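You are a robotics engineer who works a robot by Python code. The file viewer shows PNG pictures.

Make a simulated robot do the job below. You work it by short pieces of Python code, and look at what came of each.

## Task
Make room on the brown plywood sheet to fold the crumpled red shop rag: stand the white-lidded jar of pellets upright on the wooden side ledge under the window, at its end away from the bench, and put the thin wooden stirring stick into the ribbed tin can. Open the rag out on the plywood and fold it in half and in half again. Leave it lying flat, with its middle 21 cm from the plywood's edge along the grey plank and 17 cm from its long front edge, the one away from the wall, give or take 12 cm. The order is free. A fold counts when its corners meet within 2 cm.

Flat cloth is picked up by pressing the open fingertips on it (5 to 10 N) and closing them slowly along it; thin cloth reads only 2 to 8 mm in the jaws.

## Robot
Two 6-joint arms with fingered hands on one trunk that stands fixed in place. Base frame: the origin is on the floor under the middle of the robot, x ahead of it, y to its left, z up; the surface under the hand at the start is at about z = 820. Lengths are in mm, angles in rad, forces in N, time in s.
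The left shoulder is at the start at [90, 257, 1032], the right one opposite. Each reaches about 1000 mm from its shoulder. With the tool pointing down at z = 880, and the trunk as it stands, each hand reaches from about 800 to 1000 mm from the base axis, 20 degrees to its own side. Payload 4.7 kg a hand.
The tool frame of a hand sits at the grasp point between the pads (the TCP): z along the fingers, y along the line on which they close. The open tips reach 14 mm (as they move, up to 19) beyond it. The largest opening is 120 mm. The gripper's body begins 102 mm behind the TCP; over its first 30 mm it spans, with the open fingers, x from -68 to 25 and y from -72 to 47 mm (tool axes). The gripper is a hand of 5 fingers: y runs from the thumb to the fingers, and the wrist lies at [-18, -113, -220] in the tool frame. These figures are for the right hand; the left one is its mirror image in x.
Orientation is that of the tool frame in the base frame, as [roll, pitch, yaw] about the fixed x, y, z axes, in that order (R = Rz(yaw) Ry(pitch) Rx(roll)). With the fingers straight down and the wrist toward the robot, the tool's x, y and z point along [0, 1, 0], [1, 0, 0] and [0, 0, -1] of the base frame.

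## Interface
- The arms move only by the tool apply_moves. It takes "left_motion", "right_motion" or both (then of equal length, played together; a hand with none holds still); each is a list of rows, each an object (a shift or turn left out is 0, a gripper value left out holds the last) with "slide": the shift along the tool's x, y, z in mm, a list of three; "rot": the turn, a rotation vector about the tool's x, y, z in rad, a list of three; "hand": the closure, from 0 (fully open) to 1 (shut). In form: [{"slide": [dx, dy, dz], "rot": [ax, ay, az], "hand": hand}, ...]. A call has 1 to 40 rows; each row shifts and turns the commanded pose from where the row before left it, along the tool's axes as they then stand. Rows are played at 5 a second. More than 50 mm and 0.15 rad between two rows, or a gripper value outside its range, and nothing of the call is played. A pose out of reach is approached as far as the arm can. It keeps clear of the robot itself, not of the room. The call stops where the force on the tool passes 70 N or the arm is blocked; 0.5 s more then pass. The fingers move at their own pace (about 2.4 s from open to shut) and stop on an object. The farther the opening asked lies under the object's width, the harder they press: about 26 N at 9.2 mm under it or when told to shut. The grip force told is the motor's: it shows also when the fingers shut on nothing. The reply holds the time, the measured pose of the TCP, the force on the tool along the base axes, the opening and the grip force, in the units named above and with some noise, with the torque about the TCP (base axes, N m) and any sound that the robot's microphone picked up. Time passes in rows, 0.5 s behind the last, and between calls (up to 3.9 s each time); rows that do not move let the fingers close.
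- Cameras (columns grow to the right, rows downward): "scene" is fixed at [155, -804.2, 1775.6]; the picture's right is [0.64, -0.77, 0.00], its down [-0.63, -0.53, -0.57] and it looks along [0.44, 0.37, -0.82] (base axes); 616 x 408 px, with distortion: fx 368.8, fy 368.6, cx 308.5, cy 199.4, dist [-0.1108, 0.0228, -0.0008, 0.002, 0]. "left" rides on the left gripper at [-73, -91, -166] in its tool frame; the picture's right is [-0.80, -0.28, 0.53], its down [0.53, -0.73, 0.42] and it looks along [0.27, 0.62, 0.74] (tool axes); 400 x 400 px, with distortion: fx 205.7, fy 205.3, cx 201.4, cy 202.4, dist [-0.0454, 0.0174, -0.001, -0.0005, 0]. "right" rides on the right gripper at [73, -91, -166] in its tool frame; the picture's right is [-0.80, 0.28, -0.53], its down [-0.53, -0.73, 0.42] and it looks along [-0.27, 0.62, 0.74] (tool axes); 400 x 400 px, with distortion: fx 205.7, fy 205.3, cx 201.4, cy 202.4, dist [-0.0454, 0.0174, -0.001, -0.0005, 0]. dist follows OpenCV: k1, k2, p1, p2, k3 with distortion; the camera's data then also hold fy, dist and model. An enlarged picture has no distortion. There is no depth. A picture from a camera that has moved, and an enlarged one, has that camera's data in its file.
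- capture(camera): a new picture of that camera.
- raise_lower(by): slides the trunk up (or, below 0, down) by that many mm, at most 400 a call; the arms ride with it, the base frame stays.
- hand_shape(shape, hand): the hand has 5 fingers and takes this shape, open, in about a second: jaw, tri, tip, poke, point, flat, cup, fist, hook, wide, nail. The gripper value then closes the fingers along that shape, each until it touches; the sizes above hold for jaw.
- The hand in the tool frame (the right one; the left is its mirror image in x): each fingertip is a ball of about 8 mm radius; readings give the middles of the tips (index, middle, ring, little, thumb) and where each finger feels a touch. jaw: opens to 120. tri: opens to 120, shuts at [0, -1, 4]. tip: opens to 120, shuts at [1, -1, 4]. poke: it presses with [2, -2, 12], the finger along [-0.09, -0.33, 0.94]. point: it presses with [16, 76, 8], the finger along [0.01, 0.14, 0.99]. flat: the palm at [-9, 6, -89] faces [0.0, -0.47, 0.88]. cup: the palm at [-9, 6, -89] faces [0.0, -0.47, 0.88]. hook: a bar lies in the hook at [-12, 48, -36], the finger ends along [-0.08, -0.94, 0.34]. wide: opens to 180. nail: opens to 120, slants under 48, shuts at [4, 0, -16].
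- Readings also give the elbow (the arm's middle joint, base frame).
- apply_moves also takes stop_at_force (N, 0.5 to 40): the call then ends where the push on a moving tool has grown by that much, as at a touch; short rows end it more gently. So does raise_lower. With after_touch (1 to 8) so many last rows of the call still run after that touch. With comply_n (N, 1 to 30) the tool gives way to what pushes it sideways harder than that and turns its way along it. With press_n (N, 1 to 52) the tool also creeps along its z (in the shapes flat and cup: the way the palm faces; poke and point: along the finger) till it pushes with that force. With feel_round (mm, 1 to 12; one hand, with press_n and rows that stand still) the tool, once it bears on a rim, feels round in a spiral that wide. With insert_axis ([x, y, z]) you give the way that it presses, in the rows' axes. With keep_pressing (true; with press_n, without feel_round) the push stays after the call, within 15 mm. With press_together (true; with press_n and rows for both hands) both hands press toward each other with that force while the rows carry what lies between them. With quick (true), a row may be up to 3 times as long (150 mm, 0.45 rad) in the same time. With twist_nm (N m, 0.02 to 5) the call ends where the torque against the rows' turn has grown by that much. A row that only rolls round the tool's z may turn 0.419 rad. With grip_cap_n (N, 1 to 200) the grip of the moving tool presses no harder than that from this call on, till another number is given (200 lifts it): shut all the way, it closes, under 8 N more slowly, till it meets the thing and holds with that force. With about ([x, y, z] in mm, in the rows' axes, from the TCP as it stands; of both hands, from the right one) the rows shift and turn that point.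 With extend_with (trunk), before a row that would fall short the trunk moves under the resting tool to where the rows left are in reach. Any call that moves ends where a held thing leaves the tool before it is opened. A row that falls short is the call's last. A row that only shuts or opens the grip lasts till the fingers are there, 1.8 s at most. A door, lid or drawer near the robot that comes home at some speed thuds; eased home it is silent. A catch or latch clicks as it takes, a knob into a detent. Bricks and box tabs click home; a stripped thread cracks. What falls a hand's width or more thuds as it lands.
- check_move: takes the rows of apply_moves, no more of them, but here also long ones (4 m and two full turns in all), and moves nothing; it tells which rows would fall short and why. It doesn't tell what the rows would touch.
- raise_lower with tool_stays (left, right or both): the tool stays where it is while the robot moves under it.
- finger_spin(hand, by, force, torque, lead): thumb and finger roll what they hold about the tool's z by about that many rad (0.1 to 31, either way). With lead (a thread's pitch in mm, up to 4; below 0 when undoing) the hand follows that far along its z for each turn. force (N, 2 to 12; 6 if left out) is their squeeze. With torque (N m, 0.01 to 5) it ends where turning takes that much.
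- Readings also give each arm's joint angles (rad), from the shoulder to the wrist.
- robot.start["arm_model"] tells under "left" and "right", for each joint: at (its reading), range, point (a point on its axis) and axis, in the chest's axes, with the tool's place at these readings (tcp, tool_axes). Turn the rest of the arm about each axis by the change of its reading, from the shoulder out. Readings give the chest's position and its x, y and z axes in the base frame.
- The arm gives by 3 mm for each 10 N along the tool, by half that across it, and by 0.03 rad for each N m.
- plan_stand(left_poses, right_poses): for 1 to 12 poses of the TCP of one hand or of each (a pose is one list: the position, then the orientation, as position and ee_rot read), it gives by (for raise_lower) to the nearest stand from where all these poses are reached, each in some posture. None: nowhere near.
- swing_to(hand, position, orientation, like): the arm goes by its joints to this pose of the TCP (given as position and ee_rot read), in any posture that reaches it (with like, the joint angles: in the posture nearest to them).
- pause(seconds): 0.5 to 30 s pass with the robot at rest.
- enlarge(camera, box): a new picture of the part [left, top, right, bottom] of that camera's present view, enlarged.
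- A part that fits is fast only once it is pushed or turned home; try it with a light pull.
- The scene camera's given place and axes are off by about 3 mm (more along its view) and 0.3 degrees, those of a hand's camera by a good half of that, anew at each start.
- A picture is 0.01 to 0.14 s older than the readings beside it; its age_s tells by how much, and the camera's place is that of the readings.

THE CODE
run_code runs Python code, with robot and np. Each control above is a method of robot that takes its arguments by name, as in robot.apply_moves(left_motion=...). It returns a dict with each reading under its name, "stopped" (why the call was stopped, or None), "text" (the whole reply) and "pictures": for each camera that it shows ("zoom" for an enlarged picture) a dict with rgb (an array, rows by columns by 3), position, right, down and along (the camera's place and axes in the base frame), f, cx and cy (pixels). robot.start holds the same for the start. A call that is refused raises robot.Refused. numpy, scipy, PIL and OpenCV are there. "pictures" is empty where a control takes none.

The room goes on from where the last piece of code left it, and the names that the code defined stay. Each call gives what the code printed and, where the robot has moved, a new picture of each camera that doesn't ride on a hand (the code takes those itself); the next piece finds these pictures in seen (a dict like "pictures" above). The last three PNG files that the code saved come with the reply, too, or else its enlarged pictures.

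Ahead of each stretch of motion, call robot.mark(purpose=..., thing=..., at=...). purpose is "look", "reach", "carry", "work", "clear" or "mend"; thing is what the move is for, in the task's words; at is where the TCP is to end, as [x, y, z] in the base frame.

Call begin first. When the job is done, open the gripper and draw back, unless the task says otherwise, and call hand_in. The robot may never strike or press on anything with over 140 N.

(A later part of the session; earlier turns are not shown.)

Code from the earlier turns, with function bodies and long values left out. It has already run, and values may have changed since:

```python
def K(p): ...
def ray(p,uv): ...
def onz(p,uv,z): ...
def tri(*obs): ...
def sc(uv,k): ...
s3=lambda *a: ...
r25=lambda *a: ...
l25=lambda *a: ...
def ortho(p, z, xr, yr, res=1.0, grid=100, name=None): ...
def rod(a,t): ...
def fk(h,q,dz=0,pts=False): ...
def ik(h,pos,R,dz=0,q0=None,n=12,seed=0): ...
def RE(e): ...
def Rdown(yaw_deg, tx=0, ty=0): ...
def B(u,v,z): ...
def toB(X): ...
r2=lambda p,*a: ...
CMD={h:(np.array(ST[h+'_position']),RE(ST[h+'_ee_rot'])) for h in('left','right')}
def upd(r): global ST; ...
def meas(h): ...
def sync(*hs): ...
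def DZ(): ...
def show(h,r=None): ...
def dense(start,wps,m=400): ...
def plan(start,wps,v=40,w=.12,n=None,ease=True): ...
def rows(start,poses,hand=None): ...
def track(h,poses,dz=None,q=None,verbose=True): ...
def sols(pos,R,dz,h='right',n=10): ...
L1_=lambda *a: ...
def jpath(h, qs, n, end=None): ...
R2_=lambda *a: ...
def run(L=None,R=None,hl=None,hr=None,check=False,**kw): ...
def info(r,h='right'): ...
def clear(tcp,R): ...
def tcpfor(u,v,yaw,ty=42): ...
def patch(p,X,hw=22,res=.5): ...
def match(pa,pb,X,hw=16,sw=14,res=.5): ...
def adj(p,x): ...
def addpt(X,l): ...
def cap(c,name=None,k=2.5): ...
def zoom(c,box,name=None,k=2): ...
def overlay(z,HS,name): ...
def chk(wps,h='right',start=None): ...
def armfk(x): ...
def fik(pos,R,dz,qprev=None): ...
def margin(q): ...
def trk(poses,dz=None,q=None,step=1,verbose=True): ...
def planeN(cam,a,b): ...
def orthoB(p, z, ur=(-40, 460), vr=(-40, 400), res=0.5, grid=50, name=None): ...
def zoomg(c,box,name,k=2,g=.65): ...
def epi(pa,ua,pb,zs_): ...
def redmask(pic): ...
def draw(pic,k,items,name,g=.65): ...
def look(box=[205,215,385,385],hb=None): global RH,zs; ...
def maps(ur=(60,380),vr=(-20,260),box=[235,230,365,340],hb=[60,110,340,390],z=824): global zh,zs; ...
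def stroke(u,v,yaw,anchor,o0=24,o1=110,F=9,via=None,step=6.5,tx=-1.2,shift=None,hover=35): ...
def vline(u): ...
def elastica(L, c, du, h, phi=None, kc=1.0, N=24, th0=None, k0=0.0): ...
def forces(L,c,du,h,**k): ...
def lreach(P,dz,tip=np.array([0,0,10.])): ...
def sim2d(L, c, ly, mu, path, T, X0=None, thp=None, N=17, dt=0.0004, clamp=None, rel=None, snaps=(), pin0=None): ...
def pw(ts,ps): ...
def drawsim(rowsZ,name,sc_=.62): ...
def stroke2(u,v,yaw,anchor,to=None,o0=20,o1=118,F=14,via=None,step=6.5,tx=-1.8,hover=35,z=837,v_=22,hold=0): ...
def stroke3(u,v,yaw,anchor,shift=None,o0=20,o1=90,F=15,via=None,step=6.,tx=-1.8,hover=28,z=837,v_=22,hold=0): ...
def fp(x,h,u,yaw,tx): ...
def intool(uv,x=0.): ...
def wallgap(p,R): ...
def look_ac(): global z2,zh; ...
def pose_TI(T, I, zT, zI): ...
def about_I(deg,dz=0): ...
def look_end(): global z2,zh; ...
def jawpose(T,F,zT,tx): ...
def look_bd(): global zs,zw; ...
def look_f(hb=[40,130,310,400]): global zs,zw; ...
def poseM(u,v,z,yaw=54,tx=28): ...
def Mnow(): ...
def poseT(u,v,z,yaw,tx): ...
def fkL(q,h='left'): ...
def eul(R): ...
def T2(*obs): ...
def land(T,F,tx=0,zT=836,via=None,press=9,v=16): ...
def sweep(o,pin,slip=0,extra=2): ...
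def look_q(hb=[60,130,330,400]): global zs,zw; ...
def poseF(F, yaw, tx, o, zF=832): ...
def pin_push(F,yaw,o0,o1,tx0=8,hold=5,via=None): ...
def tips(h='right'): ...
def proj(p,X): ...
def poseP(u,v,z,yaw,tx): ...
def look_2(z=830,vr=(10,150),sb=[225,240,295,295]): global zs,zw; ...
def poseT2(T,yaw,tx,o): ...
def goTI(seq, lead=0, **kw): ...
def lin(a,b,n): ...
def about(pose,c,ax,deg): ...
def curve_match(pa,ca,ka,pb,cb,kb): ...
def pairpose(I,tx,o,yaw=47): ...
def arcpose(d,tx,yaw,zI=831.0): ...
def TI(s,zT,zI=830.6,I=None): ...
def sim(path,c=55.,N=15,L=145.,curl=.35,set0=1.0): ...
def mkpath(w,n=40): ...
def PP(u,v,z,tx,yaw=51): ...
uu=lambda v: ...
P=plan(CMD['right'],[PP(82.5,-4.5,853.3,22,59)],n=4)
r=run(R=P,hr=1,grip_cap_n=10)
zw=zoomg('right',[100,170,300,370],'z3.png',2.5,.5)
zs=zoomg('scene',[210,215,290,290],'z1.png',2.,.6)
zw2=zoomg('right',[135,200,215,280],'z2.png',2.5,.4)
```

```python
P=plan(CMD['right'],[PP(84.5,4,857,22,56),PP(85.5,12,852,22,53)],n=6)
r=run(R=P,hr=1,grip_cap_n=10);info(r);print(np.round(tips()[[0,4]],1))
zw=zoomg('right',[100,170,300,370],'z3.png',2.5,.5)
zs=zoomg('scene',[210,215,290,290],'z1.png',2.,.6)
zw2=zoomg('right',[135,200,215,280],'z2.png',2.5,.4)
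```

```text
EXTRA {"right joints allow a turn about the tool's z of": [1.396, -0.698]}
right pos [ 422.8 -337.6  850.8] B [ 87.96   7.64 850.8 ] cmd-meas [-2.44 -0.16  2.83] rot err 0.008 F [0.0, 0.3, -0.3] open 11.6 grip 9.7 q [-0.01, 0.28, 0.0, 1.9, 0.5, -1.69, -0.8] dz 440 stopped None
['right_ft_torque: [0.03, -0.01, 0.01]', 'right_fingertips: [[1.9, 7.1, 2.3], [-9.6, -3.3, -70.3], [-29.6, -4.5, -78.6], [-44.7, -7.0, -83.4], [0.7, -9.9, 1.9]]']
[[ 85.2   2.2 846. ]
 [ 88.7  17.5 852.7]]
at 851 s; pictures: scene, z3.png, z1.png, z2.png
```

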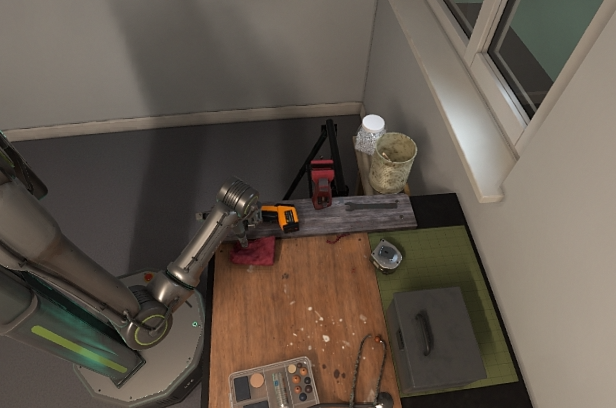

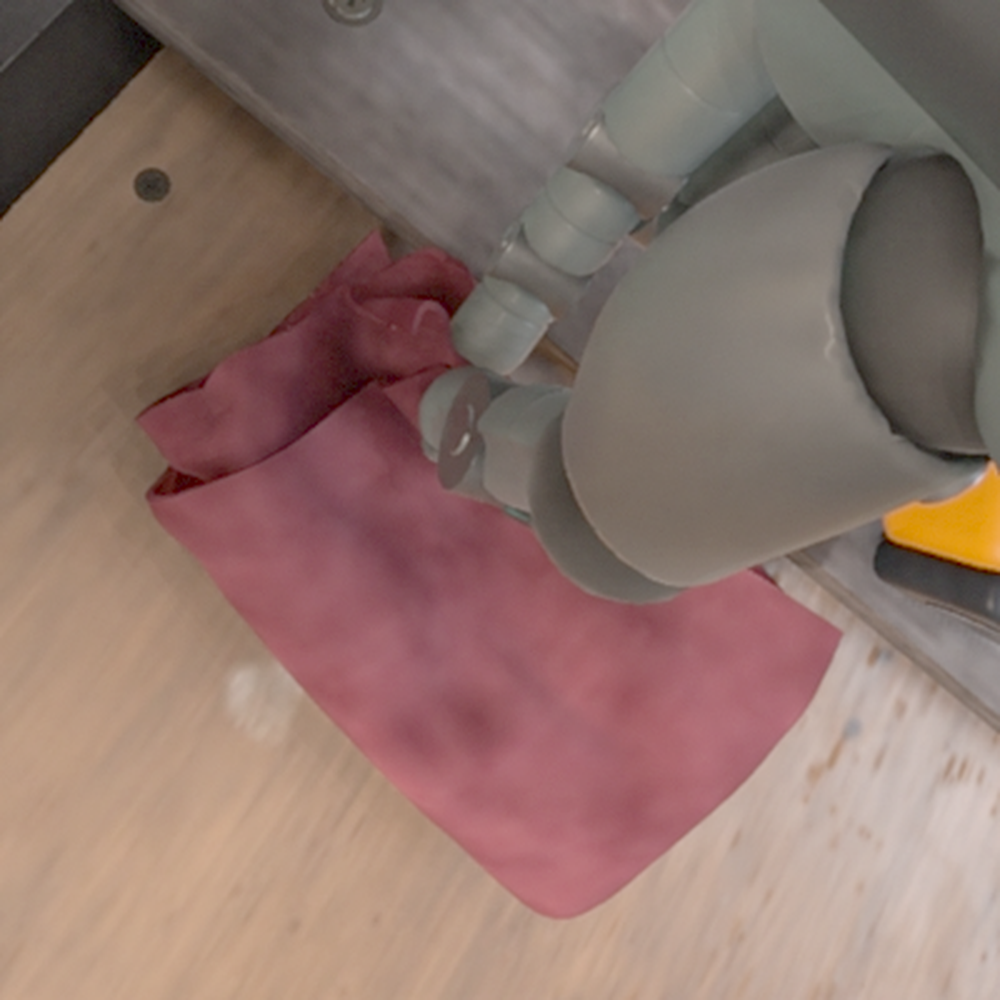

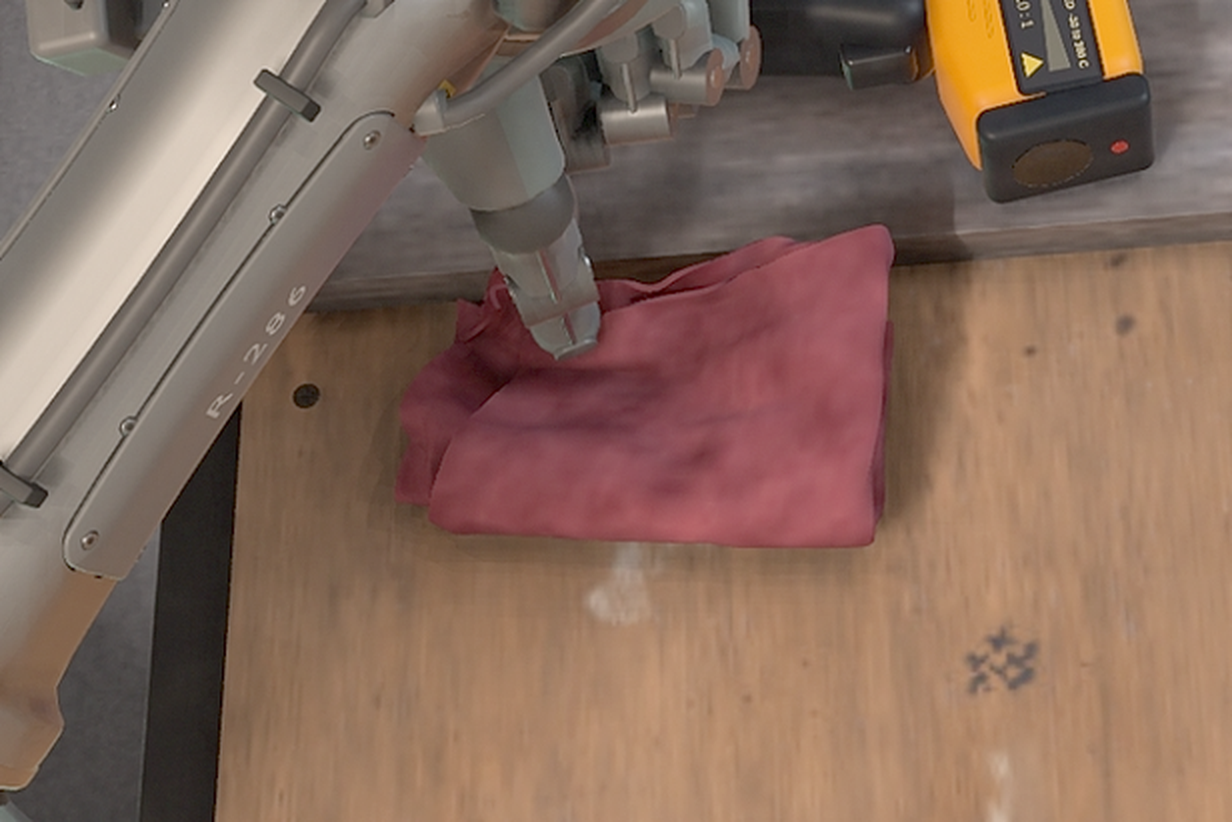

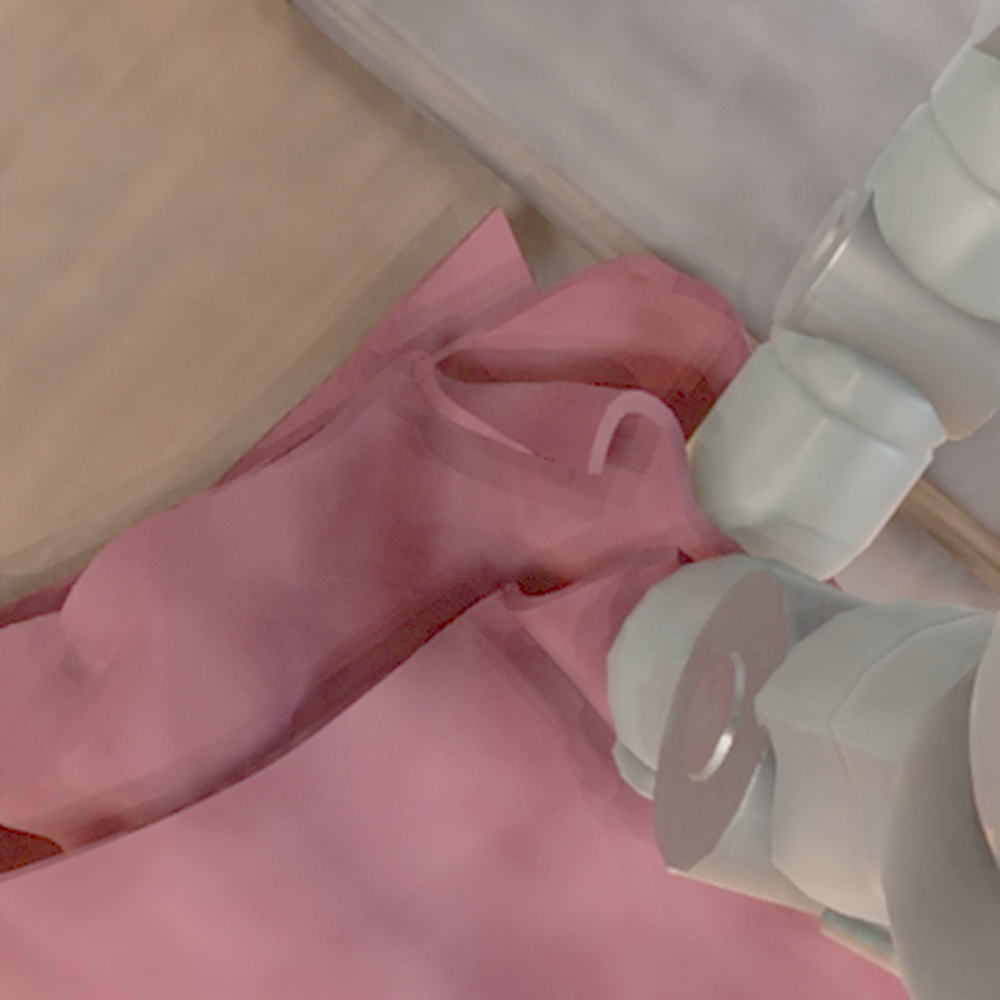

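```python
zs2=zoomg('scene',[228,234,260,268],'z4.png',2.,.5)
print(np.round(toB(zw['position']),1))
print('HR',T2((zw,(843,633),2.5),(zs,(884,227),2)))
print('D',T2((zw2,(500,207),2.5),(zs,(458,299),2)))
print('A',T2((zw2,(595,472),2.5),(zs,(498,308),2)))
print('C',T2((zw2,(512,588),2.5),(zs,(522,368),2)))
print('loopC',T2((zw,(147,495),2.5),(zs,(430,515),2)),'loopA',T2((zw,(137,418),2.5),(zs,(397,499),2)))
for nm,uv in [('B',(640,256)),('B2',(750,350)),('Ctop',(682,550))]:
    print(nm,[np.round(toB(onz(zw2,np.array(uv)/2.5,z)),1) for z in (830,840,850)])
print('HL',[np.round(toB(onz(zs,np.array((892,321))/2,z)),1) for z in (825,830,835)])
print('hloop',[np.round(toB(onz(zs,np.array((872,543))/2,z)),1) for z in (830,840)])
```

```text
[  19.1   42.2 1039.7]
HR (array([173.4,   8.5, 871.8]), [0.1, 0.1])
D (array([ 55.8,  -3.4, 830.4]), [0.3, 0.3])
A (array([ 70.3,  12.4, 852.3]), [0.3, 0.3])
C (array([ 74.6,  21.6, 835.9]), [0.7, 0.7])
loopC (array([ 51.5,  63.8, 837.9]), [0.0, 0.0]) loopA (array([ 41.6,  54.7, 830.6]), [0.2, 0.2])
B [array([ 68.5,  -8.3, 830. ]), array([ 66.2,  -5.9, 840. ]), array([ 63.8,  -3.5, 850. ])]
B2 [array([ 81.5,  -8.1, 830. ]), array([ 78.6,  -5.7, 840. ]), array([ 75.6,  -3.3, 850. ])]
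Ctop [array([ 87. ,   9.2, 830. ]), array([ 83.8,  10.8, 840. ]), array([ 80.5,  12.3, 850. ])]
HL [array([171.7,  11. , 825. ]), array([172. ,  13.7, 830. ]), array([172.3,  16.4, 835. ])]
hloop [array([164.6,  78.1, 830. ]), array([165.3,  82.8, 840. ])]
at 851 s; pictures: z4.png
```

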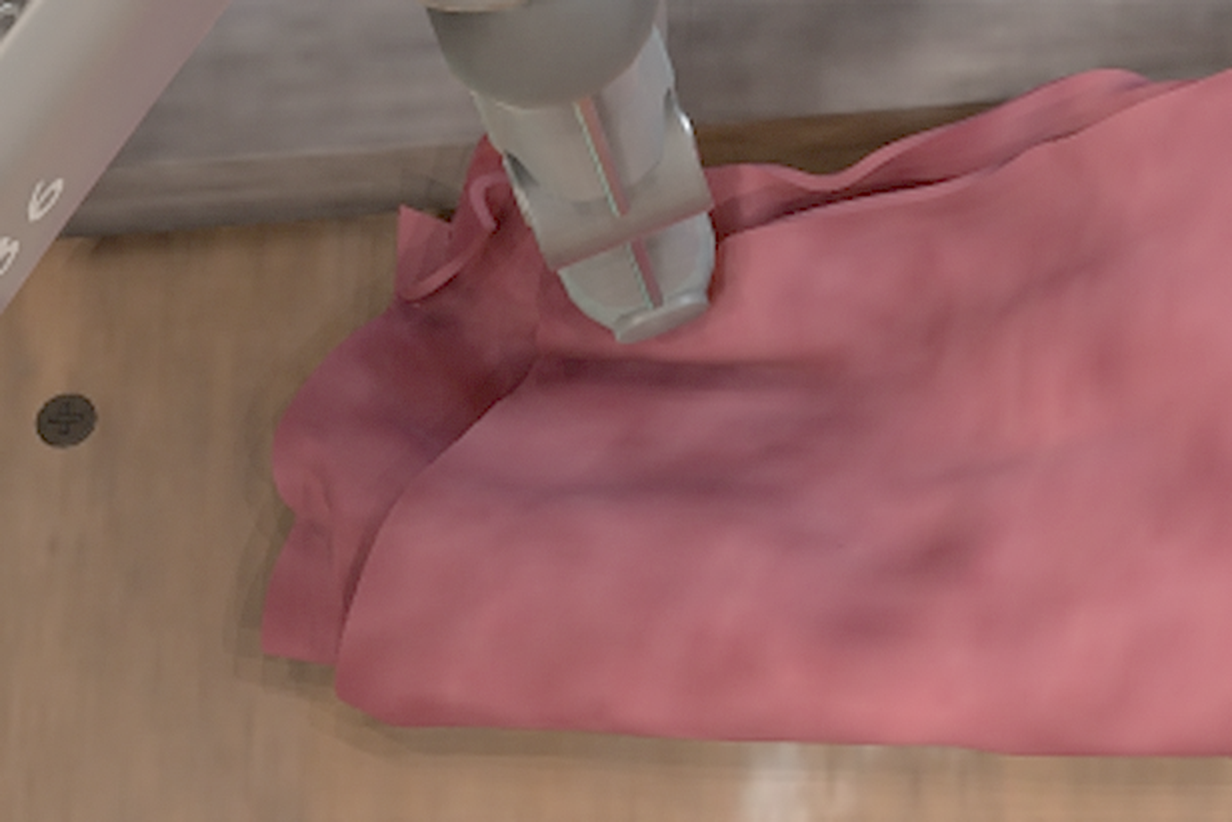

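```python
P=plan(CMD['right'],[PP(82,14,845,22,52.5)],n=4)
r=run(R=P,hr=1,grip_cap_n=10);info(r);print(np.round(tips()[[0,4]],1))
zw=zoomg('right',[100,170,300,370],'z3.png',2.5,.5)
zs=zoomg('scene',[210,215,290,290],'z1.png',2.,.6)
zw2=zoomg('right',[135,200,215,280],'z2.png',2.5,.4)
```

```text
EXTRA {"right joints allow a turn about the tool's z of": [1.396, -0.698]}
right pos [ 418.6 -335.7  845.6] B [ 83.65   9.26 845.6 ] cmd-meas [-2.11 -1.02  1.03] rot err 0.011 F [0.4, 0.0, 0.0] open 11.6 grip 10.4 q [-0.02, 0.27, 0.0, 1.89, 0.49, -1.67, -0.8] dz 440 stopped None
['right_ft_torque: [0.01, -0.01, -0.03]', 'right_fingertips: [[1.9, 7.1, 2.3], [-9.6, -3.3, -70.3], [-29.6, -4.5, -78.6], [-44.7, -7.0, -83.4], [0.7, -9.9, 1.9]]']
[[ 81.    3.8 840.9]
 [ 84.3  19.2 847.5]]
at 852 s; pictures: scene, z3.png, z1.png, z2.png
```

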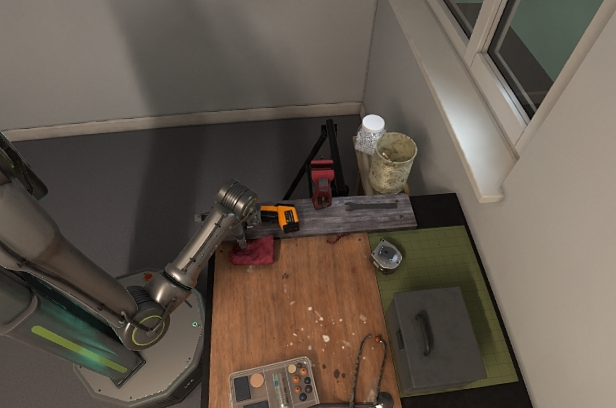

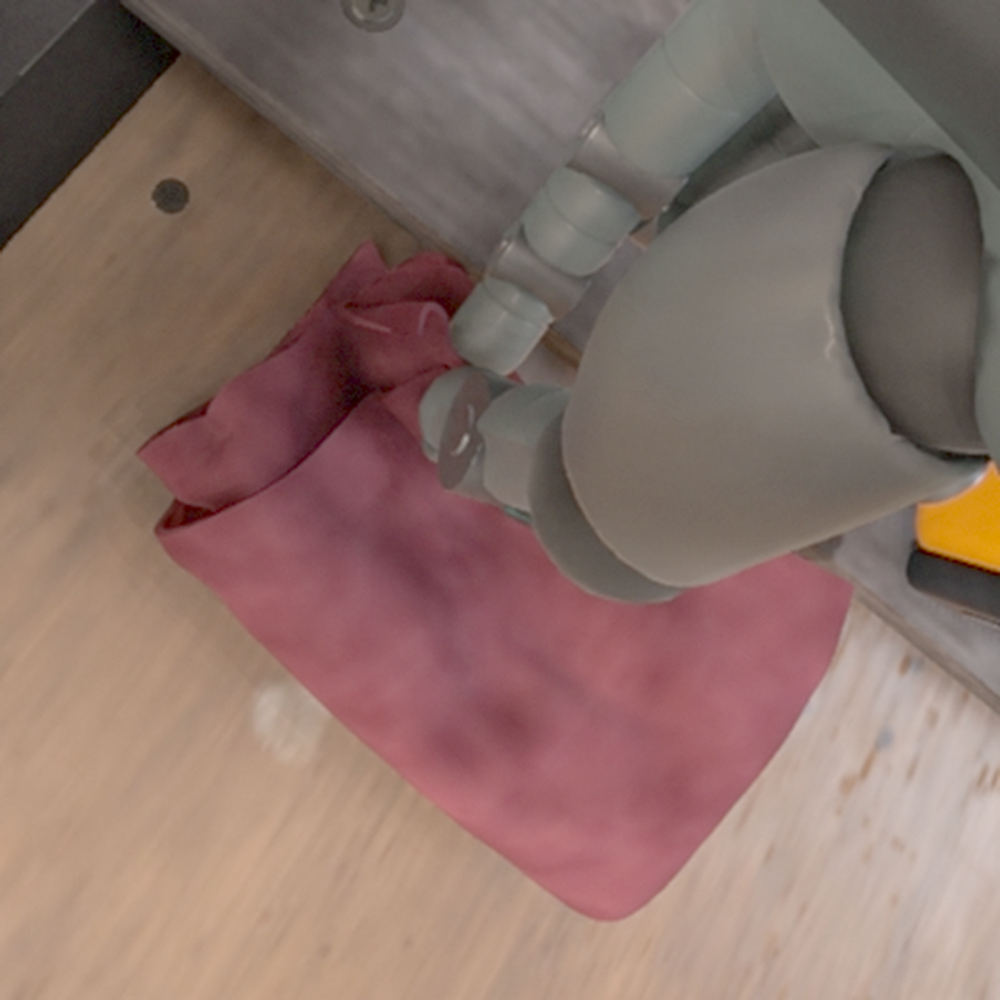

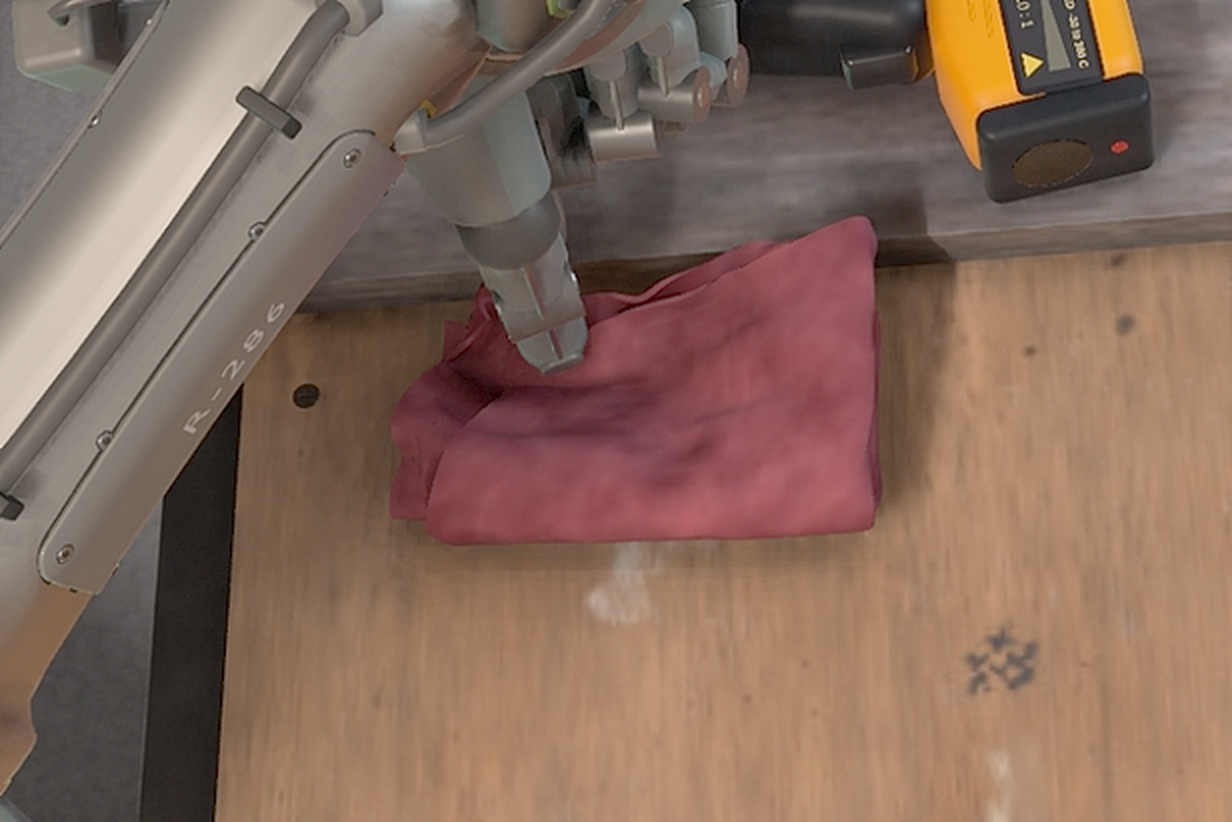

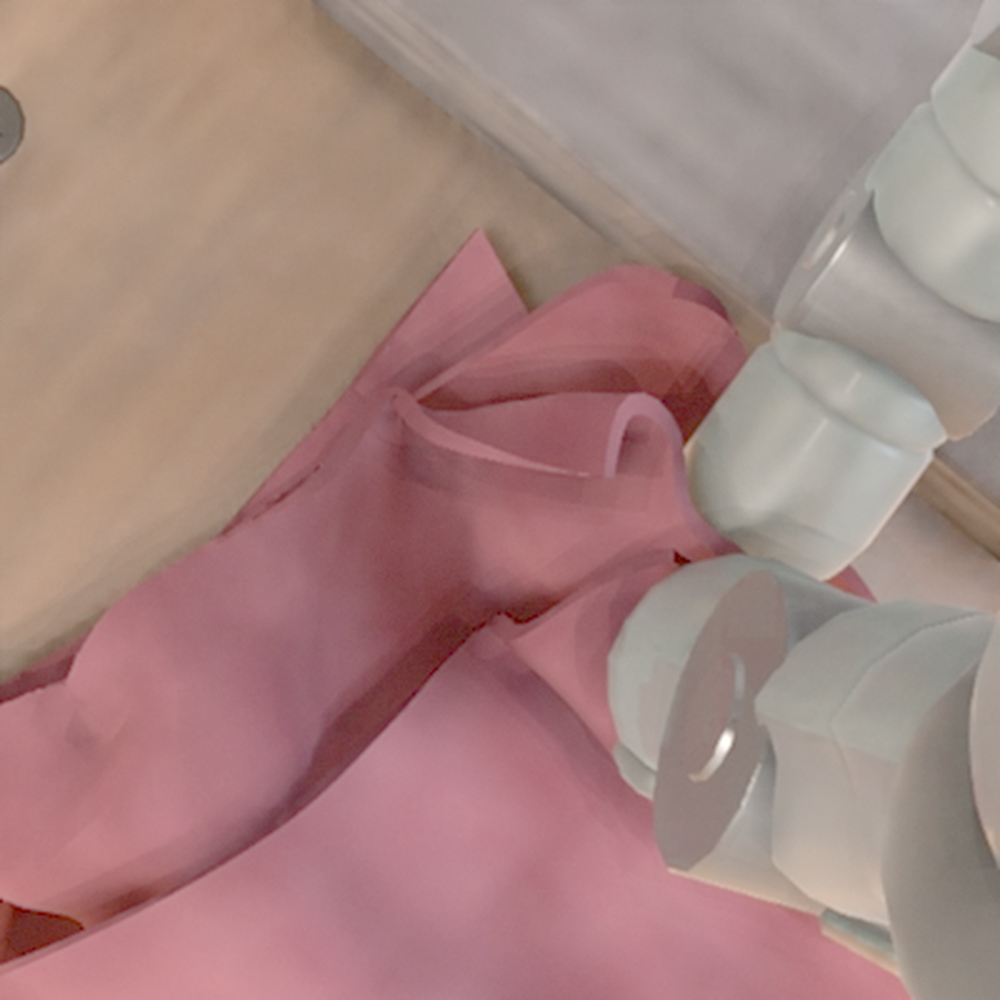

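```python
r=upd(robot.pause(seconds=8))
goal=PP(80,14,895,24,52.5)
robot.mark(purpose='clear',thing='red shop rag',at=[float(x) for x in goal[0]])
P=[PP(82,14,848,22,52.5),PP(82,14,851,22,52.5),PP(82,14,852,22,52.5),PP(82,14,853,22,52.5),PP(82,14,855,22,52.5),PP(82,14,861,22,52.5),PP(81,14,872,23,52.5),PP(80,14,885,24,52.5),goal]
H=[1,1]+[1-24/120]*7
r=run(R=P,hr=H,grip_cap_n=200);info(r);print(np.round(tips()[[0,4]],1))
zw=zoomg('right',[100,170,300,370],'z3.png',2.5,.5)
zs=zoomg('scene',[220,222,285,280],'z1.png',2.,.6)
zw2=zoomg('right',[135,200,215,280],'z2.png',2.5,.4)
```

```text
EXTRA {"right joints allow a turn about the tool's z of": [1.222, -0.524]}
right pos [ 414.7 -333.7  893.7] B [ 79.48  10.61 893.7 ] cmd-meas [ 0.41 -1.56  2.84] rot err 0.010 F [0.6, -0.6, -0.3] open 22.8 grip 0.0 q [0.01, 0.29, 0.0, 2.01, 0.49, -1.83, -0.72] dz 440 stopped None
['right_ft_torque: [0.0, -0.01, 0.04]', 'right_fingertips: [[0.0, 21.1, 4.5], [-10.5, -3.9, -56.7], [-28.6, -8.2, -65.3], [-42.7, -9.1, -73.8], [-0.1, -21.5, 4.1]]']
[[ 77.1  -6.8 881.2]
 [ 82.5  31.8 898.5]]
at 864 s; pictures: scene, z3.png, z1.png, z2.png
```

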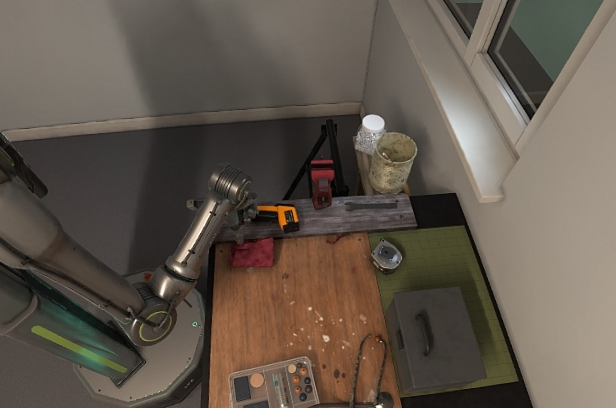

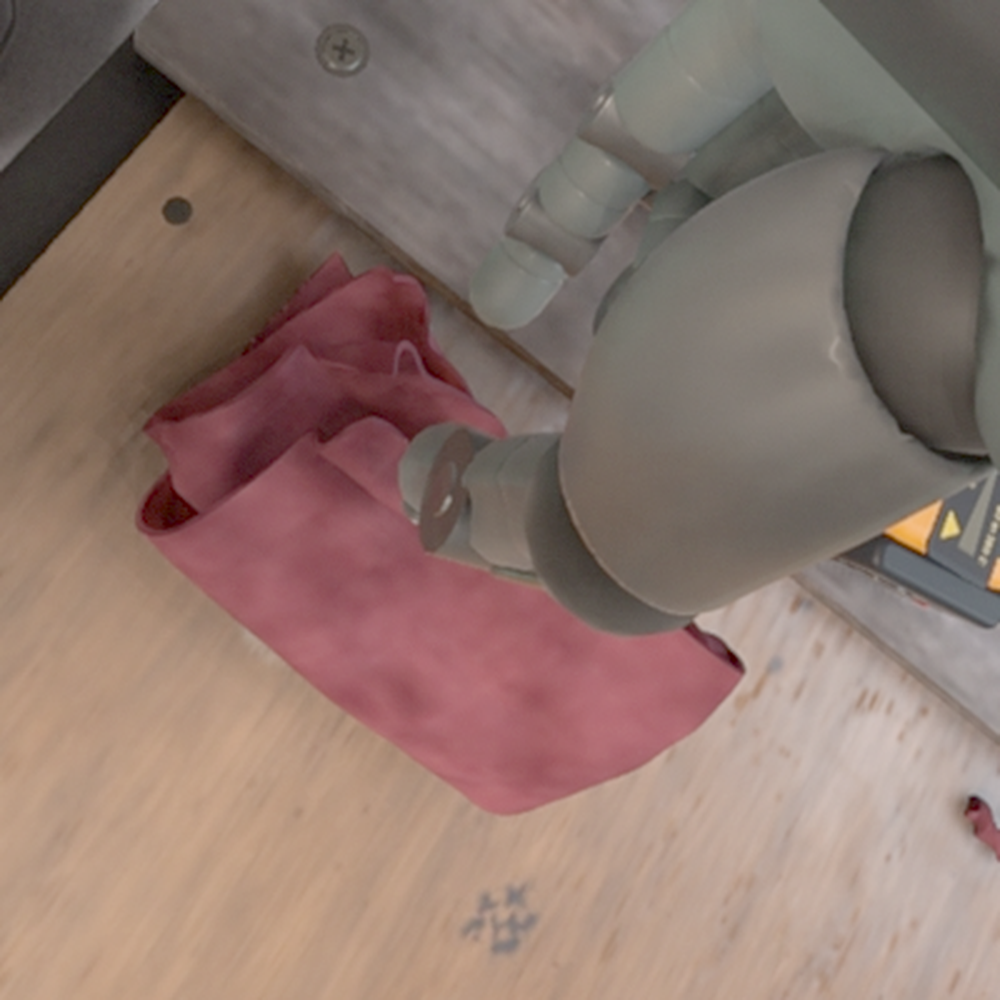

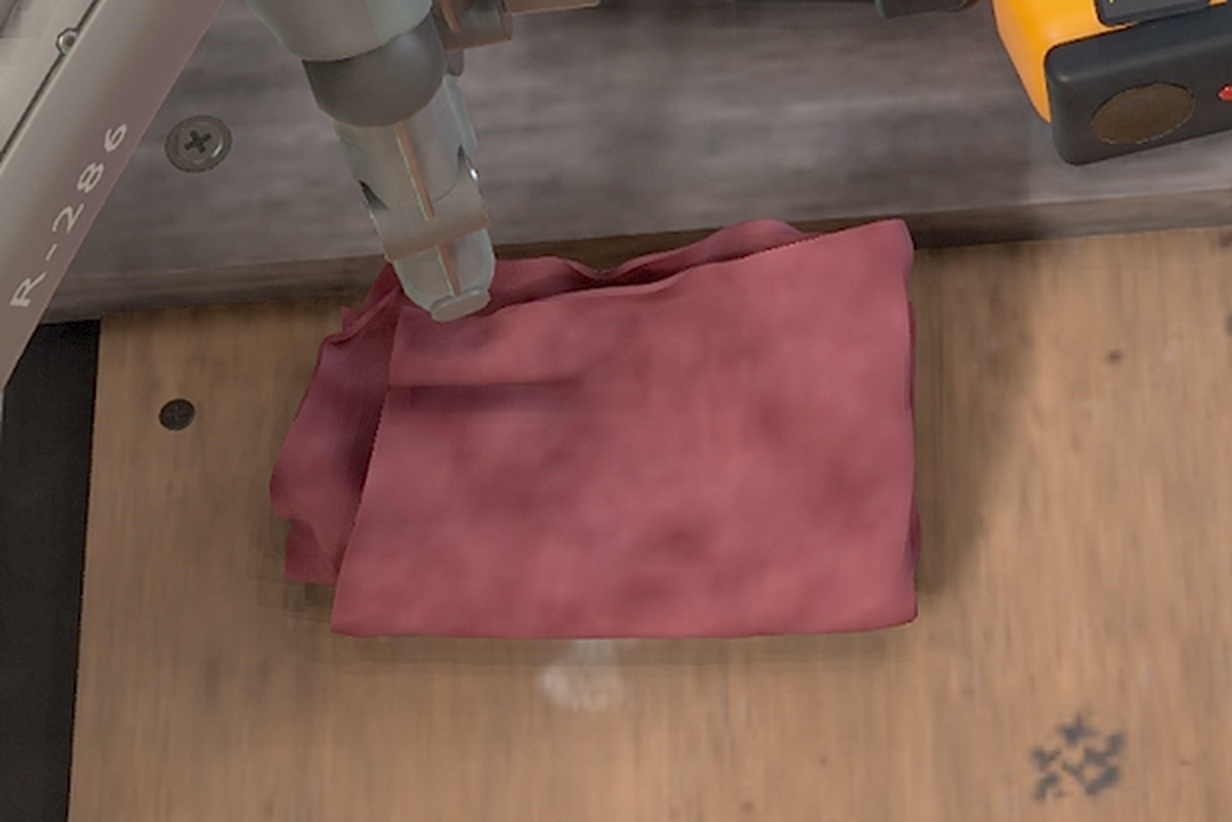

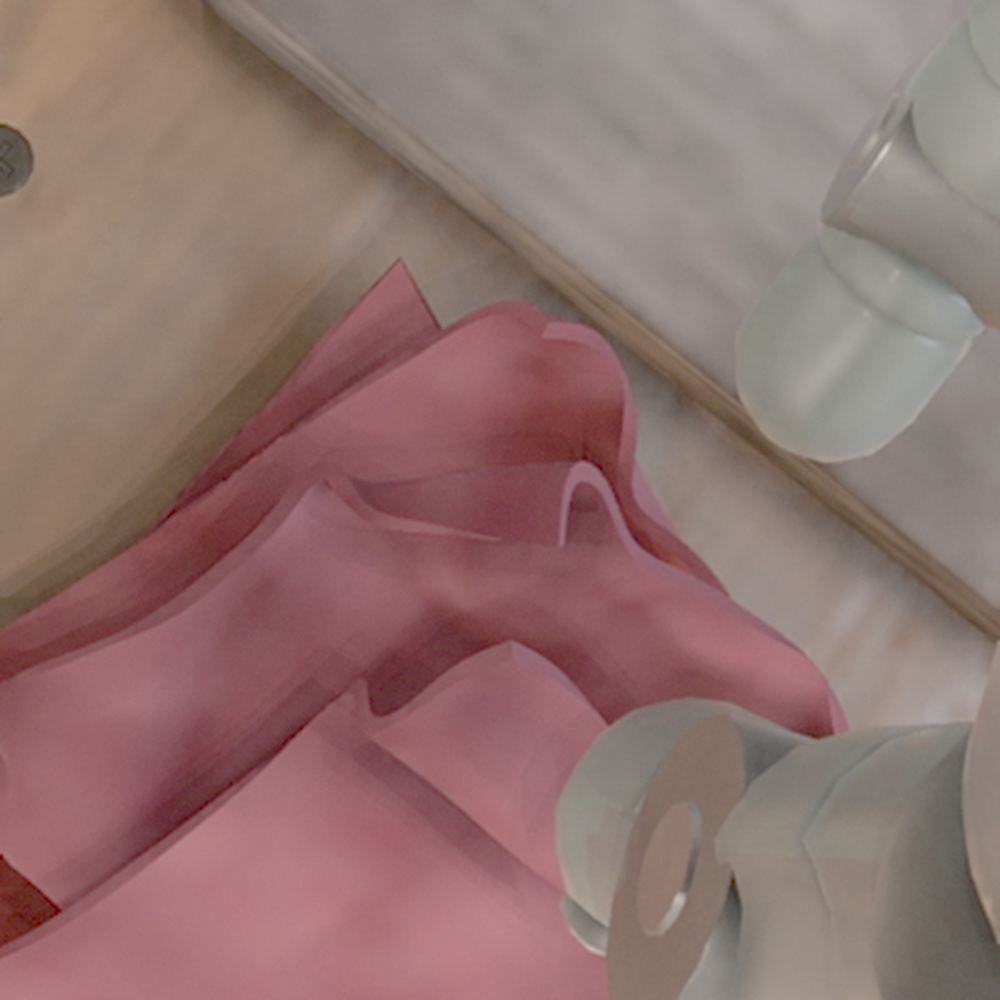

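```python
zs2=zoomg('scene',[228,234,258,266],'z4.png',2.,.5)
print(np.round(toB(zw['position']),1))
print('HR',T2((zw,(745,672),2.5),(zs,(903,222),2)))
print('D',T2((zw2,(400,258),2.5),(zs,(343,307),2)))
print('C',T2((zw2,(512,642),2.5),(zs,(402,305),2)))
print('pleat',T2((zw2,(375,720),2.5),(zs,(390,385),2)))
print('Akink',T2((zw2,(325,482),2.5),(zs,(324,340),2)))
print('loopC',T2((zw,(138,522),2.5),(zs,(333,628),2)),'loopA',T2((zw,(143,430),2.5),(zs,(286,578),2)))
for nm,uv in [('B',(545,330)),('A',(562,545)),('Atop',(582,465))]:
    print(nm,[np.round(toB(onz(zw2,np.array(uv)/2.5,z)),1) for z in (840,850,860,870)])
```

```text
[   8.8   38.3 1083.2]
HR (array([169.4,  26.5, 891.6]), [1.3, 1.3])
D (array([ 50. ,   3.1, 834.9]), [0.3, 0.3])
C (array([ 69.7,  27.8, 878.2]), [0.4, 0.4])
pleat (array([ 66.5,  39.4, 868.2]), [0.2, 0.2])
Akink (array([ 52. ,  26.1, 863.7]), [0.2, 0.2])
loopC (array([ 51.6,  78.3, 841.6]), [0.2, 0.2]) loopA (array([ 40.5,  63.1, 834.4]), [0.2, 0.2])
B [array([ 64.6,   0.7, 840. ]), array([ 62.3,   2.2, 850. ]), array([ 60. ,   3.8, 860. ]), array([ 57.7,   5.3, 870. ])]
A [array([ 79.,  16., 840.]), array([ 76.1,  16.9, 850. ]), array([ 73.2,  17.8, 860. ]), array([ 70.3,  18.7, 870. ])]
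Atop [array([ 75.8,   8.7, 840. ]), array([ 73. ,   9.9, 850. ]), array([ 70.3,  11.2, 860. ]), array([ 67.5,  12.4, 870. ])]
at 864 s; pictures: z4.png
```

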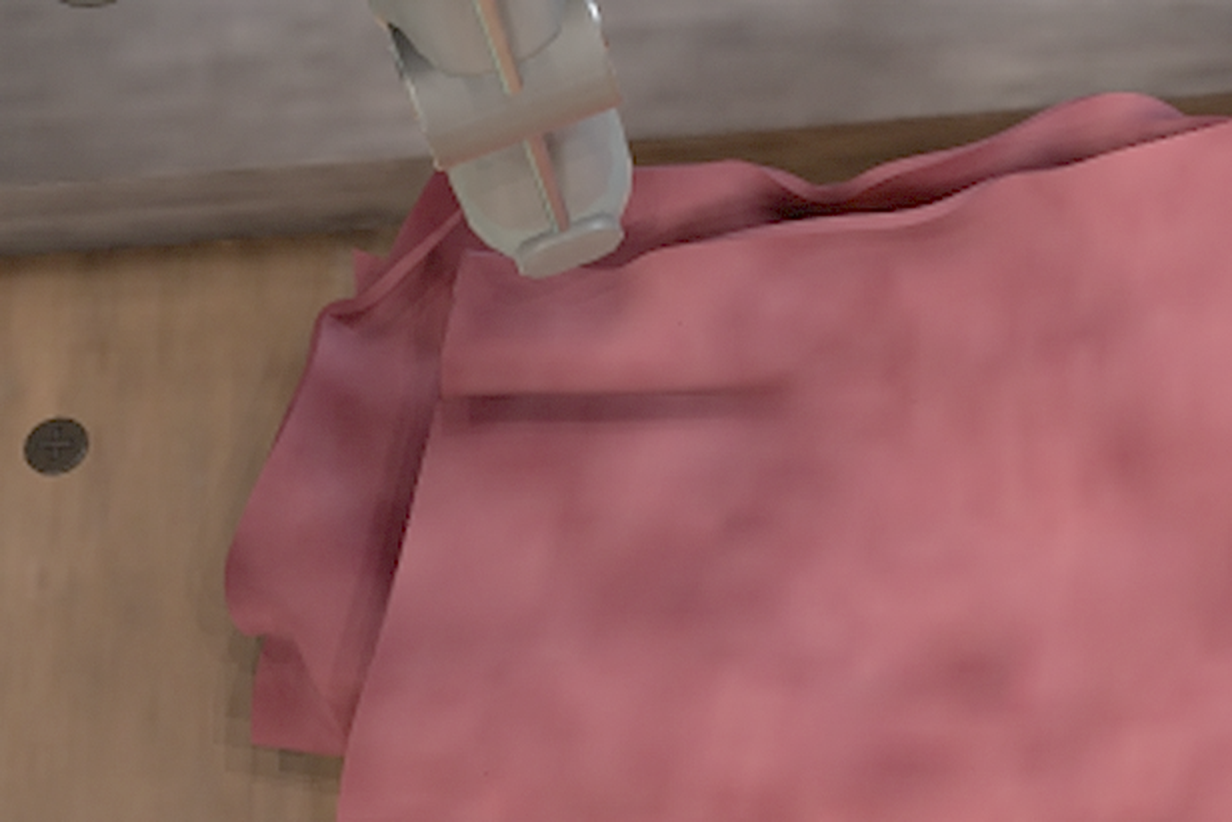

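```python
o=9
W=[((78,15,896),22),((80,46,892),20),((80,44,877),19),((78,37,862),18),((75.5,32.5,848),17),((74,30.5,838),15)]
wps=[pairpose(I,tx,o,50) for I,tx in W]
P=plan(CMD['right'],wps[:2],v=12,w=.08)[:-1]+plan(wps[1],wps[2:],v=8,w=.08);print(len(P))
if run(R=P,hr=1-o/120,check=True):
    robot.mark(purpose='work',thing='red shop rag',at=[float(x) for x in P[-1][0]])
    r=run(R=P,hr=1-o/120,grip_cap_n=200);info(r);print(np.round(tips()[[0,4]],1))
    zw=zoomg('right',[100,170,300,370],'z3.png',2.5,.5)
    zs=zoomg('scene',[220,222,285,280],'z1.png',2.,.6)
    zw2=zoomg('right',[145,180,225,260],'z2.png',2.5,.4)
```

```text
15
every row is in reach
EXTRA {"right joints allow a turn about the tool's z of": [1.571, -0.873]}
right pos [ 392.6 -351.7  845.7] B [ 76.58  38.96 845.7 ] cmd-meas [-1.99 -0.77 -0.22] rot err 0.008 F [-0.2, -1.1, 1.4] open 8.4 grip 0.3 q [-0.13, 0.38, 0.0, 1.95, 0.65, -1.51, -0.75] dz 440 stopped None
['right_ft_torque: [-0.03, -0.03, 0.01]', 'right_fingertips: [[0.0, 12.4, 5.2], [-11.3, -4.3, -56.0], [-30.6, -7.8, -65.6], [-42.7, -9.1, -73.8], [-0.7, -14.0, 4.2]]']
[[ 75.6  28.3 837.5]
 [ 78.6  53.4 845.2]]
at 867 s; pictures: scene, z3.png, z1.png, z2.png
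```

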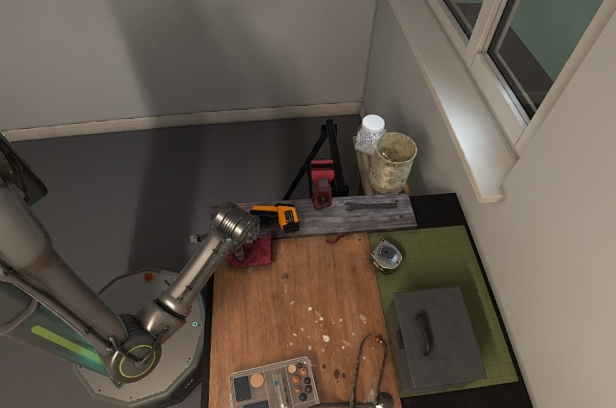

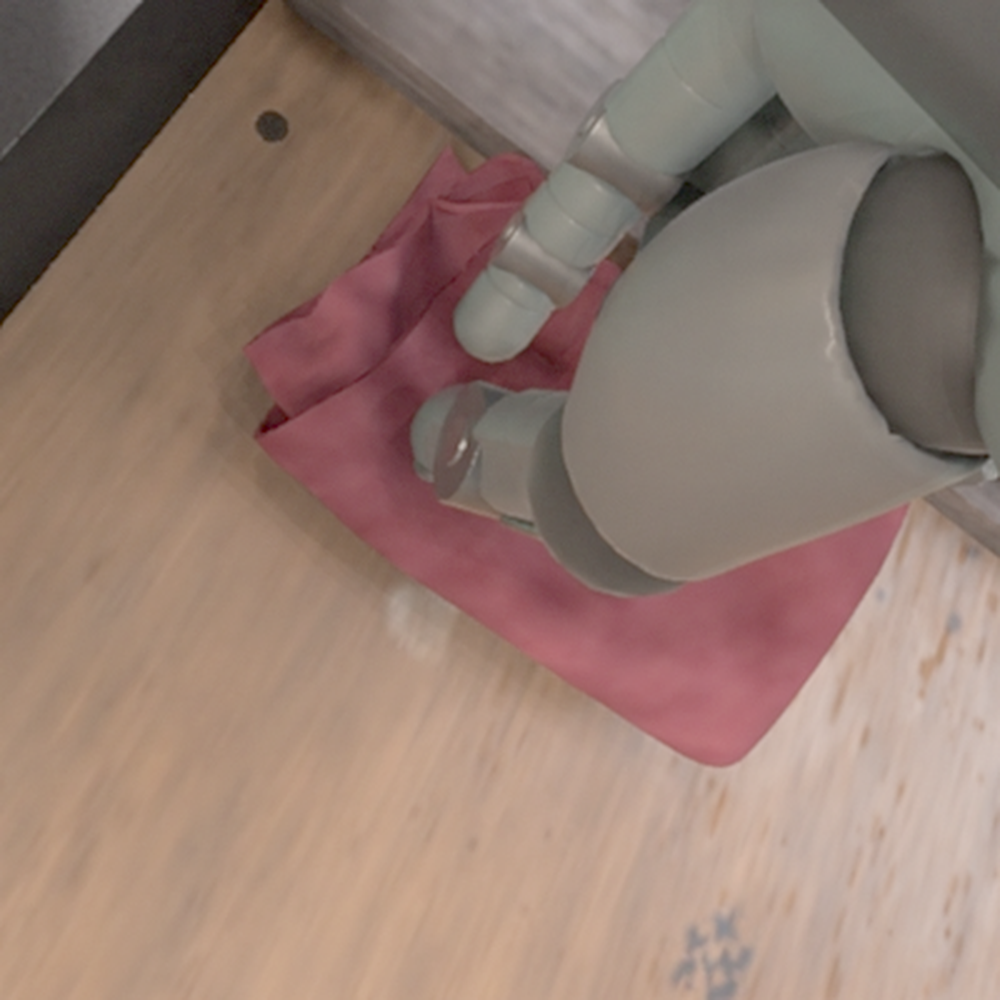

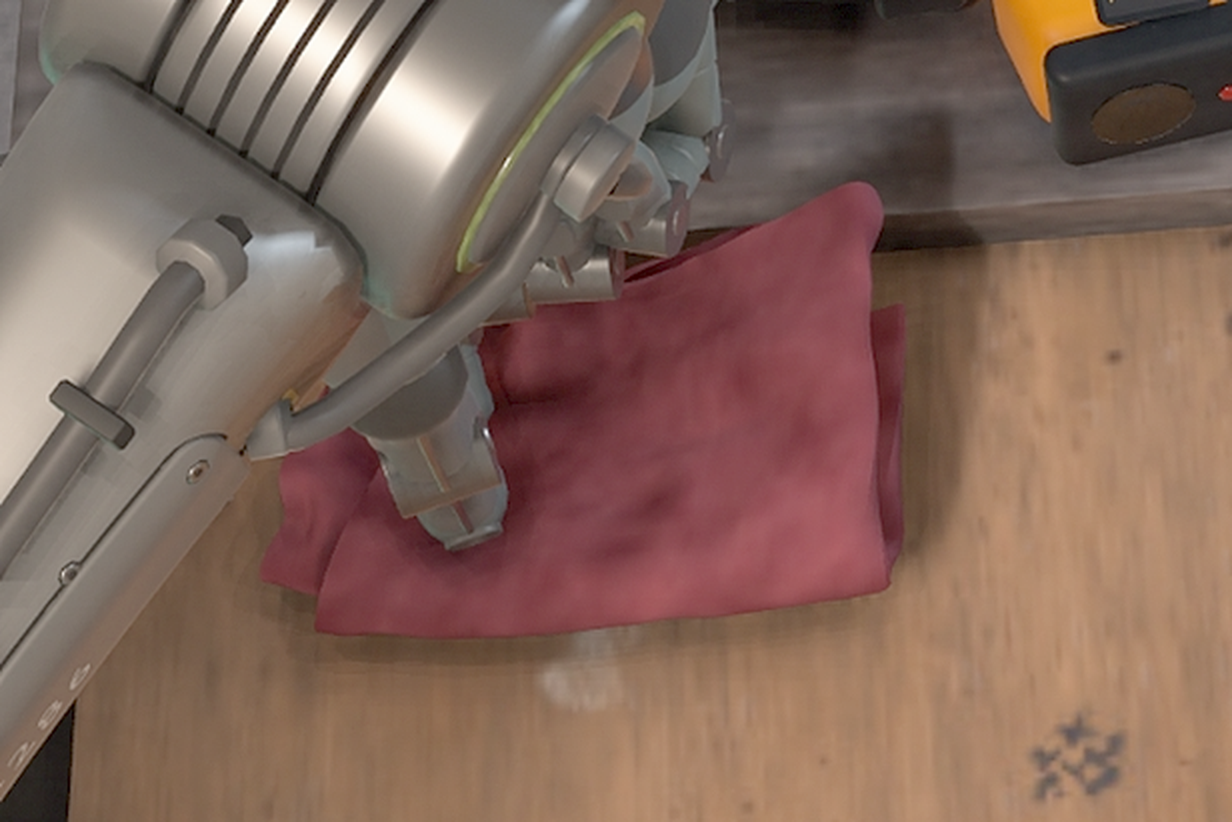

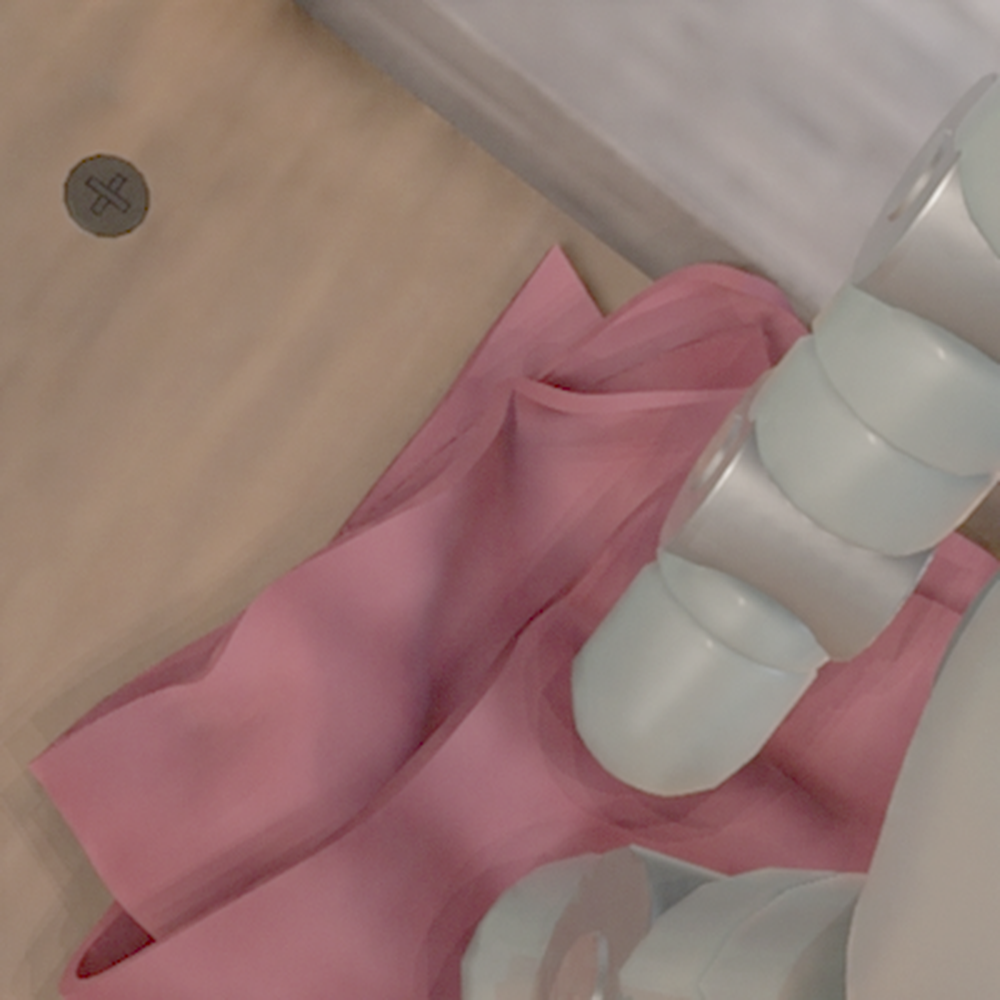

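```python
print(np.round(toB(zw['position']),1))
for nm,uv in [('D',(556,245)),('B',(790,305)),('Akink',(518,380)),('Cside',(690,470)),('Cside2',(530,625)),('loopA',(32,767)),('loopC',(65,985))]:
    print(nm,[np.round(toB(onz(zw2,np.array(uv)/2.5,z)),1) for z in (828,835,845)])
for nm,uv in [('HL',(905,305)),('HR',(865,185)),('hloop',(888,585))]:
    print(nm,[np.round(toB(onz(zs,np.array(uv)/2,z)),1) for z in (828,835,850,865,880)])
print('HR',T2((zw,(907,505),2.5),(zs,(882,215),2)))
```

```text
[   7.7   93.7 1028.8]
D [array([ 47.5,   0.3, 828. ]), array([ 46.1,   3.6, 835. ]), array([ 44.1,   8.2, 845. ])]
B [array([ 68.8,  -9.4, 828. ]), array([ 66.7,  -5.8, 835. ]), array([ 63.7,  -0.7, 845. ])]
Akink [array([ 51.2,  12.7, 828. ]), array([ 49.7,  15.5, 835. ]), array([ 47.5,  19.6, 845. ])]
Cside [array([ 68.7,   9.6, 828. ]), array([ 66.6,  12.6, 835. ]), array([ 63.5,  16.8, 845. ])]
Cside2 [array([ 63.6,  29.8, 828. ]), array([ 61.6,  32. , 835. ]), array([ 58.8,  35.2, 845. ])]
loopA [array([ 35.6,  62.2, 828. ]), array([ 34.7,  63.3, 835. ]), array([ 33.3,  64.9, 845. ])]
loopC [array([ 47.1,  74.1, 828. ]), array([ 45.7,  74.8, 835. ]), array([ 43.8,  75.7, 845. ])]
HL [array([165.6,   9. , 828. ]), array([166. ,  12.8, 835. ]), array([167. ,  20.9, 850. ]), array([168. ,  29.1, 865. ]), array([169. ,  37.2, 880. ])]
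HR [array([158. , -20.4, 828. ]), array([158.6, -16.4, 835. ]), array([159.7,  -7.8, 850. ]), array([160.8,   0.9, 865. ]), array([161.9,   9.5, 880. ])]
hloop [array([160.2,  72.2, 828. ]), array([160.7,  75.5, 835. ]), array([161.8,  82.7, 850. ]), array([162.9,  89.8, 865. ]), array([163.9,  97. , 880. ])]
HR (array([164.1,  15.3, 869. ]), [4.3, 4.3])
at 867 s; pictures: none, as the robot has not moved
```

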